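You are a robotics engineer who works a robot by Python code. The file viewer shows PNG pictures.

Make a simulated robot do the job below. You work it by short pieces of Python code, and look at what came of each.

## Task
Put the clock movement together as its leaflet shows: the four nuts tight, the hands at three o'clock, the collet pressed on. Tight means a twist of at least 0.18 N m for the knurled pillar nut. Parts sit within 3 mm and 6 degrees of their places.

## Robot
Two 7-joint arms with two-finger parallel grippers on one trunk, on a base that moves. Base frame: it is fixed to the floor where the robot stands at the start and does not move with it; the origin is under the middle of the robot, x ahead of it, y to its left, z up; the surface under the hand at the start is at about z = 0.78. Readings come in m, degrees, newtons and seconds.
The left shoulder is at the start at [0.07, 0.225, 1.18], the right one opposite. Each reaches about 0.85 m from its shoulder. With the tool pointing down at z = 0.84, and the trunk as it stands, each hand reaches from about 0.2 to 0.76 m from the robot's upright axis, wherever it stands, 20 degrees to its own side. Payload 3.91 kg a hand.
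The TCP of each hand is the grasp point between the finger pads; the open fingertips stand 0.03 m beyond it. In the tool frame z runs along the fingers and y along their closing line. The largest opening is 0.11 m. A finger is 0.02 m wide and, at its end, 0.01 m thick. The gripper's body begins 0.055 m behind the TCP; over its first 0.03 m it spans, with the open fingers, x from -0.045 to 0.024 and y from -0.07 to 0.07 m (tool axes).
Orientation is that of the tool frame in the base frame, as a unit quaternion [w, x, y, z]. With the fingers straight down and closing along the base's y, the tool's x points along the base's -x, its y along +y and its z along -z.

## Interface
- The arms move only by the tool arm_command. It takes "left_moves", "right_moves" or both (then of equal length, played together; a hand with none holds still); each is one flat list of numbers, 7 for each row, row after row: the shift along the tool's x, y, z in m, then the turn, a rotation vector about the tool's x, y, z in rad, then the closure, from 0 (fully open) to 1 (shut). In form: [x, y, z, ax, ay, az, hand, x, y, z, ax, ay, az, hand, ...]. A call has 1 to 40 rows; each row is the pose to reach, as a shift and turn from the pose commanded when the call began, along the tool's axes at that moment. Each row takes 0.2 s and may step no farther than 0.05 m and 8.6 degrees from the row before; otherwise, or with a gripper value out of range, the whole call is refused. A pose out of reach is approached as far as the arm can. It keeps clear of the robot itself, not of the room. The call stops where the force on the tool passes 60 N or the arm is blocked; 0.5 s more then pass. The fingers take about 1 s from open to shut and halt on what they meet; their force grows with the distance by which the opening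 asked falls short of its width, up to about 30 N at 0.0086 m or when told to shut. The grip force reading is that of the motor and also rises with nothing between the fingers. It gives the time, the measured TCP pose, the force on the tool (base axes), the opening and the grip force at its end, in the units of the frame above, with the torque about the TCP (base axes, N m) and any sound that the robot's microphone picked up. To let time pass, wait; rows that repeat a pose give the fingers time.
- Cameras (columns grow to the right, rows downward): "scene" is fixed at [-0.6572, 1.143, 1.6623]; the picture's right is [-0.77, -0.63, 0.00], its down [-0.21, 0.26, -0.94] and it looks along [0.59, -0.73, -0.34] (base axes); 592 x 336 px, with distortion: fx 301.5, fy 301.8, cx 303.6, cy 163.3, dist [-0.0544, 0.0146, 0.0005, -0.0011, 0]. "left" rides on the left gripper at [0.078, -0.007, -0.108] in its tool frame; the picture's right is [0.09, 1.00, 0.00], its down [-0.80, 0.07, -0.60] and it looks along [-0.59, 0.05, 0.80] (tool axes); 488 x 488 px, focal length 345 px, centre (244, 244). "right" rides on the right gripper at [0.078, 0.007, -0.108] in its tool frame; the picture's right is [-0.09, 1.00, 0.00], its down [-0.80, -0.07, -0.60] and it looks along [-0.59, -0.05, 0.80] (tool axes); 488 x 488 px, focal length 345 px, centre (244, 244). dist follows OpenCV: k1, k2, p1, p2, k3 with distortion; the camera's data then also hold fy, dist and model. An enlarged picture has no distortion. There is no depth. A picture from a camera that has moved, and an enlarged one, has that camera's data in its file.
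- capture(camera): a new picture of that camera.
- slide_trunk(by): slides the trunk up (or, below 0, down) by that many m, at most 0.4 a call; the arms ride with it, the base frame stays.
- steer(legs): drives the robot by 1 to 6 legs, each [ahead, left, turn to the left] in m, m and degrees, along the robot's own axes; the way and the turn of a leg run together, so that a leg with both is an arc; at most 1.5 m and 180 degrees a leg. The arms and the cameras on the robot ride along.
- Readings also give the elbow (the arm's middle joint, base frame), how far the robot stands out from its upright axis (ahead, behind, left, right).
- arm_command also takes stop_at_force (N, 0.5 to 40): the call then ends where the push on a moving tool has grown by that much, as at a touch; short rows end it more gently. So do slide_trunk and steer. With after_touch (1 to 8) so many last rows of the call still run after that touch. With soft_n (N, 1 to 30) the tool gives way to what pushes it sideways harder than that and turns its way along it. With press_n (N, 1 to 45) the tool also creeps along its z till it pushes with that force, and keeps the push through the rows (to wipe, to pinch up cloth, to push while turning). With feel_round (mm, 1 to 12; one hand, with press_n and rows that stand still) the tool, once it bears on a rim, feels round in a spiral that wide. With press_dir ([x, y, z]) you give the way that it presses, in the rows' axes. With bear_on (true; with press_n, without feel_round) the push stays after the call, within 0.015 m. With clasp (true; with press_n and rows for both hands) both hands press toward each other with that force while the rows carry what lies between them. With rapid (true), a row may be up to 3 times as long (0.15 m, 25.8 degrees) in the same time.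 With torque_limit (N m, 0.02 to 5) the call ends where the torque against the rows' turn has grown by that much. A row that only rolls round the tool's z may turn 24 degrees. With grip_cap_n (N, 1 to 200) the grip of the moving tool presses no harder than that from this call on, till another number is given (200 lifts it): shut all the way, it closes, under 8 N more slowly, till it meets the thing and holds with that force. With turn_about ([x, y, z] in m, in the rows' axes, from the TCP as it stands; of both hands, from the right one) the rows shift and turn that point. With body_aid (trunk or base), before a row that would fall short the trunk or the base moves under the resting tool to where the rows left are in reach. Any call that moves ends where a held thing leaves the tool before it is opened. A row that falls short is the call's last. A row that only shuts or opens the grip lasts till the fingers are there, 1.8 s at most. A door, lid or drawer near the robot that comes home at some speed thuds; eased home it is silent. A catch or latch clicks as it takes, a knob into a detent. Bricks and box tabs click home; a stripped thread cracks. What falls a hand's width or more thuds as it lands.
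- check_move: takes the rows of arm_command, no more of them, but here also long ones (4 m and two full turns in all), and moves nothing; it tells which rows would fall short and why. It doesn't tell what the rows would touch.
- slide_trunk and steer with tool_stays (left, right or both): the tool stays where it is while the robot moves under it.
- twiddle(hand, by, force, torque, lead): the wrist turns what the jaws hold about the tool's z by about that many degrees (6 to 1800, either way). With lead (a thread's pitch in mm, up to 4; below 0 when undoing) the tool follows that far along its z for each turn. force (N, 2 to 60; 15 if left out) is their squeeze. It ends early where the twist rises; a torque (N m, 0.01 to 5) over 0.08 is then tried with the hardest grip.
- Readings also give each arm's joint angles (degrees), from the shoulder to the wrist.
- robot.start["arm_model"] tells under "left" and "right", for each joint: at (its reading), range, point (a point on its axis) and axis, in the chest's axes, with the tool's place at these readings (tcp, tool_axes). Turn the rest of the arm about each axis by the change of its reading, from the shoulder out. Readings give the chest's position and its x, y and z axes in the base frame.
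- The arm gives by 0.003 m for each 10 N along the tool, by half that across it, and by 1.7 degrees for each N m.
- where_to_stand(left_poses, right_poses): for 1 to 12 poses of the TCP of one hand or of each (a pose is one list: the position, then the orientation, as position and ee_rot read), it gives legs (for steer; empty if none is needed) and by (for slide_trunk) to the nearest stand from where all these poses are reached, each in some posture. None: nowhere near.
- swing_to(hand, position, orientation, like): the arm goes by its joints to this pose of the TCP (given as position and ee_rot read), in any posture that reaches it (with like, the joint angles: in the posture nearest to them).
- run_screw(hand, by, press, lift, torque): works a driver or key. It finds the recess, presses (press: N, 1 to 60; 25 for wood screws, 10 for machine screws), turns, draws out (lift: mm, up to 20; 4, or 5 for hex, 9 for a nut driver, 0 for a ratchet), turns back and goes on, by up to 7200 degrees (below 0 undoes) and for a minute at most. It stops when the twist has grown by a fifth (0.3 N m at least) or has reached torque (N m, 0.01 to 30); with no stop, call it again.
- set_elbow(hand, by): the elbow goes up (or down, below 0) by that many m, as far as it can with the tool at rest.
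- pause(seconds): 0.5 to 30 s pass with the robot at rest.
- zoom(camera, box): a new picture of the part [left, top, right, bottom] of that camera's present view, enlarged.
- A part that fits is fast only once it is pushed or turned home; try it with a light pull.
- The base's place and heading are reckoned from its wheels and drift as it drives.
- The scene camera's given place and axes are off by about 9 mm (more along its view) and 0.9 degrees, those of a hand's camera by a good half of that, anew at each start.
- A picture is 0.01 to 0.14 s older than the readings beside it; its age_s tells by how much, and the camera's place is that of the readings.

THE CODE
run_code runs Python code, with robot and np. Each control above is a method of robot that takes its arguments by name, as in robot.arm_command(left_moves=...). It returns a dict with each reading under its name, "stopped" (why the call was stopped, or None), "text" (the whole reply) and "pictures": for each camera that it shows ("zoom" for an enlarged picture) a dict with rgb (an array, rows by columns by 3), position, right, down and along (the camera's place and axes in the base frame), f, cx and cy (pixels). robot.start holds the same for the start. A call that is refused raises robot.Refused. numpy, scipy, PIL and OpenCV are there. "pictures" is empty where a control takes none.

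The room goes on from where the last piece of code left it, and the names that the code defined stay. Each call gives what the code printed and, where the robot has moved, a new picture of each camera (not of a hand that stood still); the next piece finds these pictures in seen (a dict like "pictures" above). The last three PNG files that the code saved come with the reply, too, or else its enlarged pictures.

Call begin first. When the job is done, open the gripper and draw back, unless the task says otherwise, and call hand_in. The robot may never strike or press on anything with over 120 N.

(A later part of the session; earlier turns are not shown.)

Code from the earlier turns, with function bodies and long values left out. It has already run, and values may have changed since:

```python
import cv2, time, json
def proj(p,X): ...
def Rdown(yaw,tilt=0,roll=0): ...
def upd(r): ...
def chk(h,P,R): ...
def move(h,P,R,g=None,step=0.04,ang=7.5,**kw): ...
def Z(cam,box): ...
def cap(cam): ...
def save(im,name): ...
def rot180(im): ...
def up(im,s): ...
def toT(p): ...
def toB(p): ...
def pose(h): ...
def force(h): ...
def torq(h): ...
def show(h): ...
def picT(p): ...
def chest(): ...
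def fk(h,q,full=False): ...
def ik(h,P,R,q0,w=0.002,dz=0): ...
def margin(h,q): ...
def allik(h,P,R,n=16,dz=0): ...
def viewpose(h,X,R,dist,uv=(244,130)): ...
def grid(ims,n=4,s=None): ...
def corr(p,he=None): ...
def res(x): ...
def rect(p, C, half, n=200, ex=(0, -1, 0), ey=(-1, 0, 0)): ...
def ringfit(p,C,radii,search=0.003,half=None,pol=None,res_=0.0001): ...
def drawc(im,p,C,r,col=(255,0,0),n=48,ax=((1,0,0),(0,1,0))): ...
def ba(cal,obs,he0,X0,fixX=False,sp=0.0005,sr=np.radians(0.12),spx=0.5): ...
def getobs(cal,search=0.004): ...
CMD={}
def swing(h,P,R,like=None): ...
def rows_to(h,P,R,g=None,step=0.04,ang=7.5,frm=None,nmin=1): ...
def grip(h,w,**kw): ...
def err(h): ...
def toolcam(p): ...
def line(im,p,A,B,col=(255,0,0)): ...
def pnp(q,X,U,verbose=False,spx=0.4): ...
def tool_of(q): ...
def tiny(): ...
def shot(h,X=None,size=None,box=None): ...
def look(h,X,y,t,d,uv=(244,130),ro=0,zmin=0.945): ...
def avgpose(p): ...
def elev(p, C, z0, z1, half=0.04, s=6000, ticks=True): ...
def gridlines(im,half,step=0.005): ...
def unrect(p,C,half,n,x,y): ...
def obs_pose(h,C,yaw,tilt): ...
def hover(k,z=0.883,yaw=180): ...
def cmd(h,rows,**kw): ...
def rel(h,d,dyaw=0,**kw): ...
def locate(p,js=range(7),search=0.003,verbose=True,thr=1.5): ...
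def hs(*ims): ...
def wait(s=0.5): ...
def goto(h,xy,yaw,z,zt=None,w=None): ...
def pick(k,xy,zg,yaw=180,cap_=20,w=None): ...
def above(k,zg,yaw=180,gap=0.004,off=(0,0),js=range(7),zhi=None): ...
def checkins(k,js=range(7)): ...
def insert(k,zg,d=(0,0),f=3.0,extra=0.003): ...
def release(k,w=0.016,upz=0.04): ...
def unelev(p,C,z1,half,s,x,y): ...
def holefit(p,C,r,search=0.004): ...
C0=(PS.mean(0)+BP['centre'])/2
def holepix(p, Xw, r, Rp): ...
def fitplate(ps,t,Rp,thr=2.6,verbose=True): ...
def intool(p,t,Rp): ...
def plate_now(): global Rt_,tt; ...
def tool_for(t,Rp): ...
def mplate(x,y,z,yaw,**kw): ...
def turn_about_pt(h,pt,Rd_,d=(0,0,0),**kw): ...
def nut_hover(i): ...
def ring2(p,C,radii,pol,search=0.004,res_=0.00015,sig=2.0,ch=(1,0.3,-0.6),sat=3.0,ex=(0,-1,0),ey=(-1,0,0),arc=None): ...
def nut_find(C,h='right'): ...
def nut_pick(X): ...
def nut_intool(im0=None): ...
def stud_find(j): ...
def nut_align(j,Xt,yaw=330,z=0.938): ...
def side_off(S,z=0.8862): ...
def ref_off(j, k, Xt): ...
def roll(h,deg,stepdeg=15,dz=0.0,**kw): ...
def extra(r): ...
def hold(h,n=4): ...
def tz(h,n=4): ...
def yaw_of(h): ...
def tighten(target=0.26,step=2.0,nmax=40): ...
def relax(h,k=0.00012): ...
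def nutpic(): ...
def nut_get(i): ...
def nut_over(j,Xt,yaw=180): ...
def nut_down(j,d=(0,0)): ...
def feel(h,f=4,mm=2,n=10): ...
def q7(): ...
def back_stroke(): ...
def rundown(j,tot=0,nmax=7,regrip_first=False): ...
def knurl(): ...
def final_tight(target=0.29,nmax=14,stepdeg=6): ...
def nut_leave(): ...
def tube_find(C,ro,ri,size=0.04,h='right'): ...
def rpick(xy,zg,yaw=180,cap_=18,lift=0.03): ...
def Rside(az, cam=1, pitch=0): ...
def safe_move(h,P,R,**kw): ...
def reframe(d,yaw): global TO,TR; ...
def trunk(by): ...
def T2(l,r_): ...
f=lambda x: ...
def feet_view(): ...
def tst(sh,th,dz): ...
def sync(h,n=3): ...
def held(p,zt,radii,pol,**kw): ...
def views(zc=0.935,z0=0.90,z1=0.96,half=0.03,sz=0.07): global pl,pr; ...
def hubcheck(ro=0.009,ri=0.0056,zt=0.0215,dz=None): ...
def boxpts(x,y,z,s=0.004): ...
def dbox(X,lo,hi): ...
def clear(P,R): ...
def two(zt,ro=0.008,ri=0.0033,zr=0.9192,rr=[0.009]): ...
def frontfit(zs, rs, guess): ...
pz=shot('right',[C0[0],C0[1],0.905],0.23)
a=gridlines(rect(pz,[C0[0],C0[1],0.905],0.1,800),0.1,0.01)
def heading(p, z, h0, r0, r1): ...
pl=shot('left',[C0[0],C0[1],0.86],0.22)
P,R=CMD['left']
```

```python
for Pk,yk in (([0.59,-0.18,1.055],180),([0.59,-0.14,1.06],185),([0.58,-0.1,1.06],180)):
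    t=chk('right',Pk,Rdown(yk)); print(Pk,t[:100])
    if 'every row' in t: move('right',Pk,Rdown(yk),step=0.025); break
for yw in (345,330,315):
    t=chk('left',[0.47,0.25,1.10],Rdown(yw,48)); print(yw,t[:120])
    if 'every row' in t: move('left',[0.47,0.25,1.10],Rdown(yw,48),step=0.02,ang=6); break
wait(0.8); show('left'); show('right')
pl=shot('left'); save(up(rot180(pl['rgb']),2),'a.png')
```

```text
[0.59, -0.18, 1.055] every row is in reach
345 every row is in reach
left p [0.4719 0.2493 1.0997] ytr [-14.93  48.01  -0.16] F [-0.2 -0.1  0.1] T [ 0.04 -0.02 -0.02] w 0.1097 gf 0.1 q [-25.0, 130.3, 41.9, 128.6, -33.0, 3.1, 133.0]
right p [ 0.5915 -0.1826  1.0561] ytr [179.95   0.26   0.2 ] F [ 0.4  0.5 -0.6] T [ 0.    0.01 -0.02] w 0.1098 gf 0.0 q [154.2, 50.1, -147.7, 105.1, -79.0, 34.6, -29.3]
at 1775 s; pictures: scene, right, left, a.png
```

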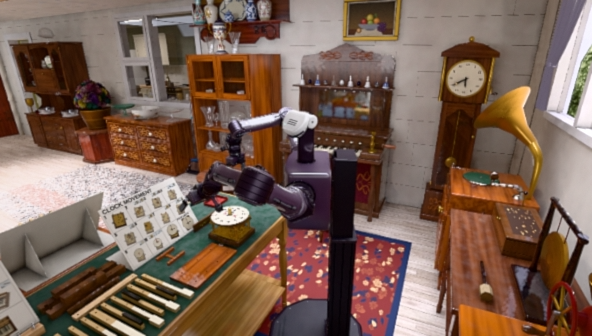

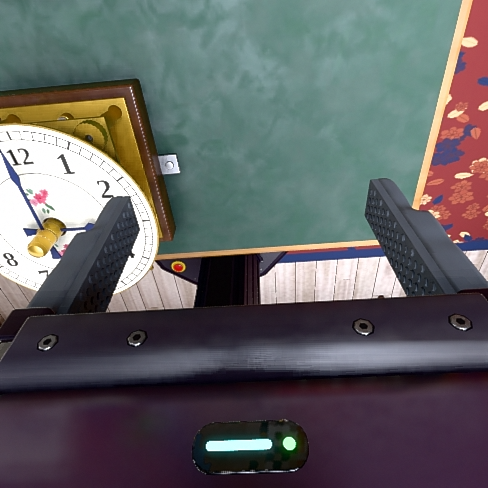

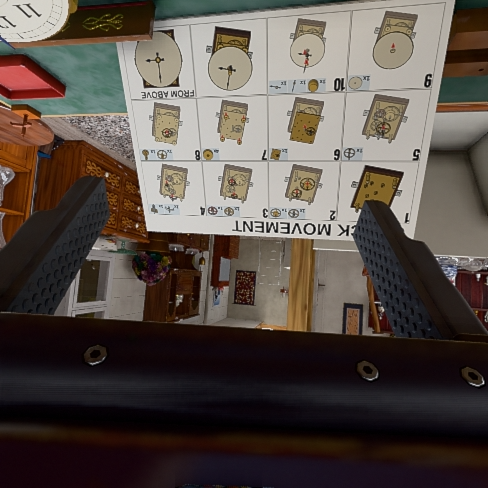

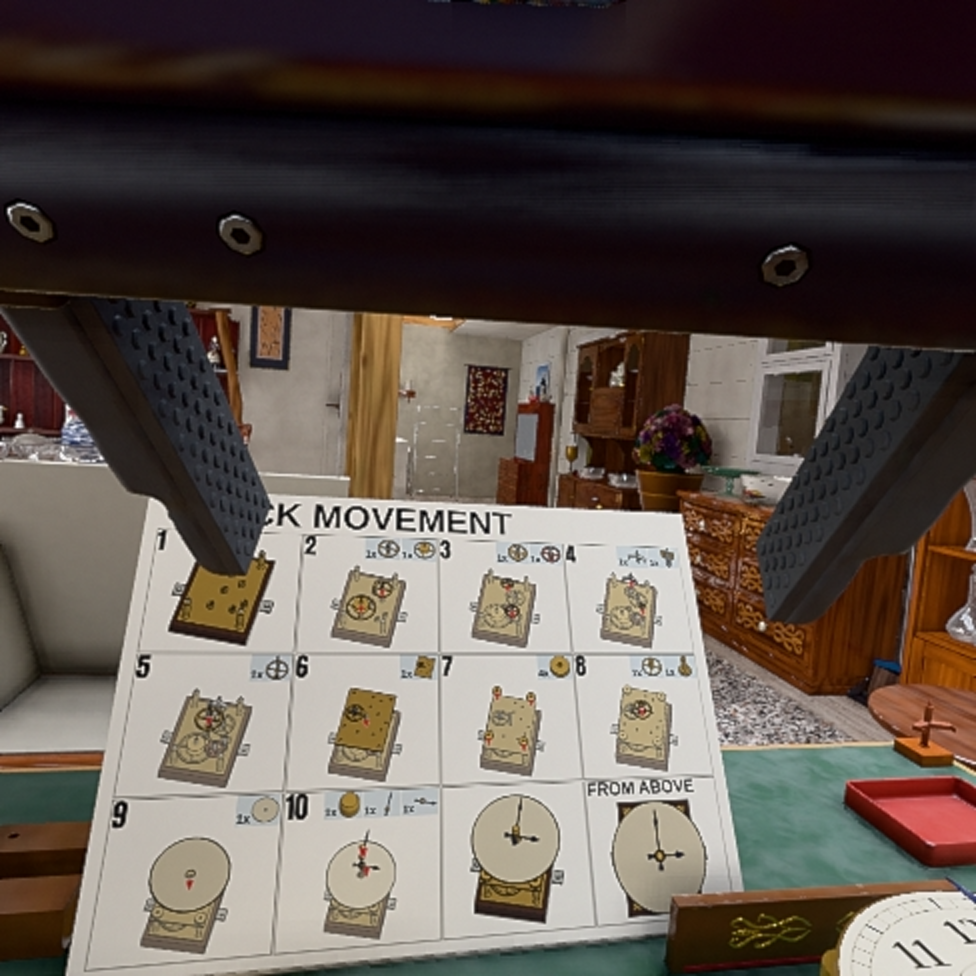

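```python
r=trunk(0.10); print(extra(r)); wait(5); show('left'); show('right')
pz=shot('right',[C0[0],C0[1],0.905],0.24)
print('minute',heading(pz,0.9215,0,0.015,0.078),'hour',heading(pz,0.9115,-90,0.013,0.047))
save(hs(rect(pz,[C0[0],C0[1],0.912],0.11,600),pz['rgb']),'a.png')
```

```text
left p [0.4702 0.2509 1.2005] ytr [-14.93  48.05  -0.16] F [0.1 0.3 0.3] T [-0.02  0.01  0.01] w 0.1097 gf 0.1 q [-24.9, 130.6, 42.3, 128.4, -33.2, 3.4, 133.4]
right p [ 0.5905 -0.1837  1.1542] ytr [179.95   0.26   0.2 ] F [-0.1 -0.5  0.8] T [ 0.   -0.03 -0.03] w 0.1098 gf 0.1 q [154.9, 49.8, -148.5, 104.9, -78.9, 35.1, -29.7]
minute (np.float64(0.7469322773334164), np.int64(40)) hour (np.float64(-90.23181236242765), np.int64(40))
at 1788 s; pictures: scene, right, left, a.png
```

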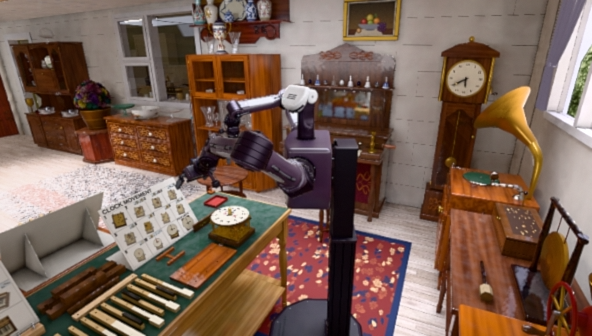

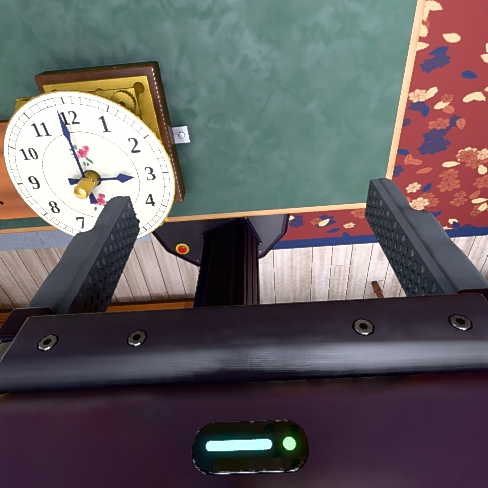

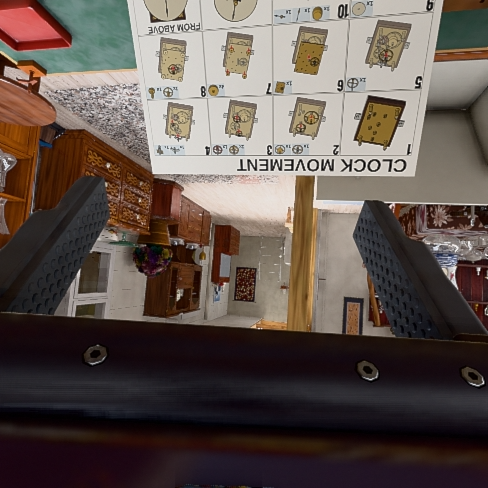

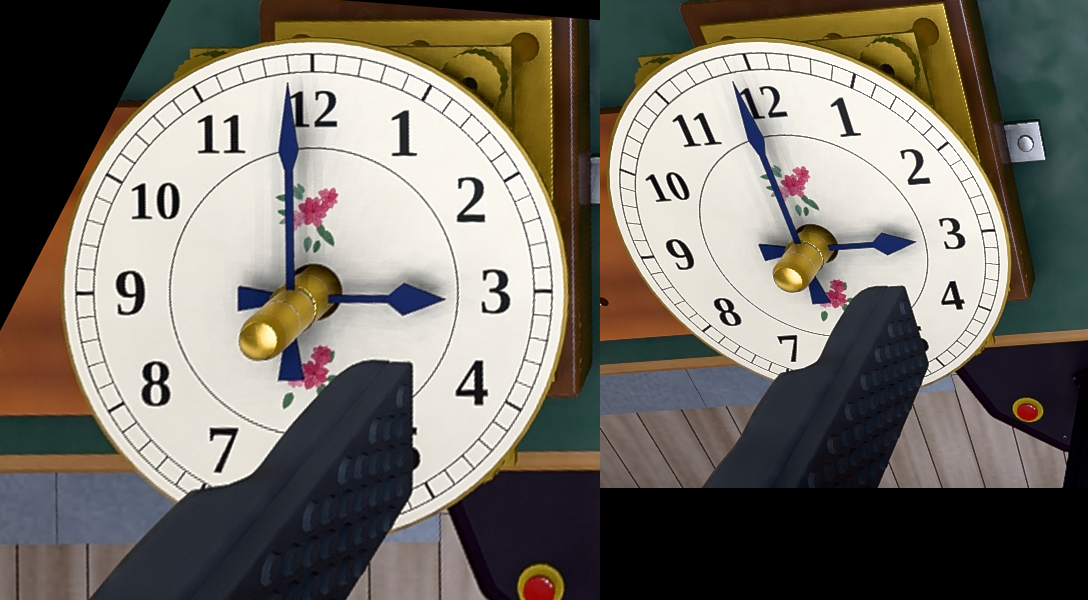

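Request:
hand_in()

```text
Handed in.
```

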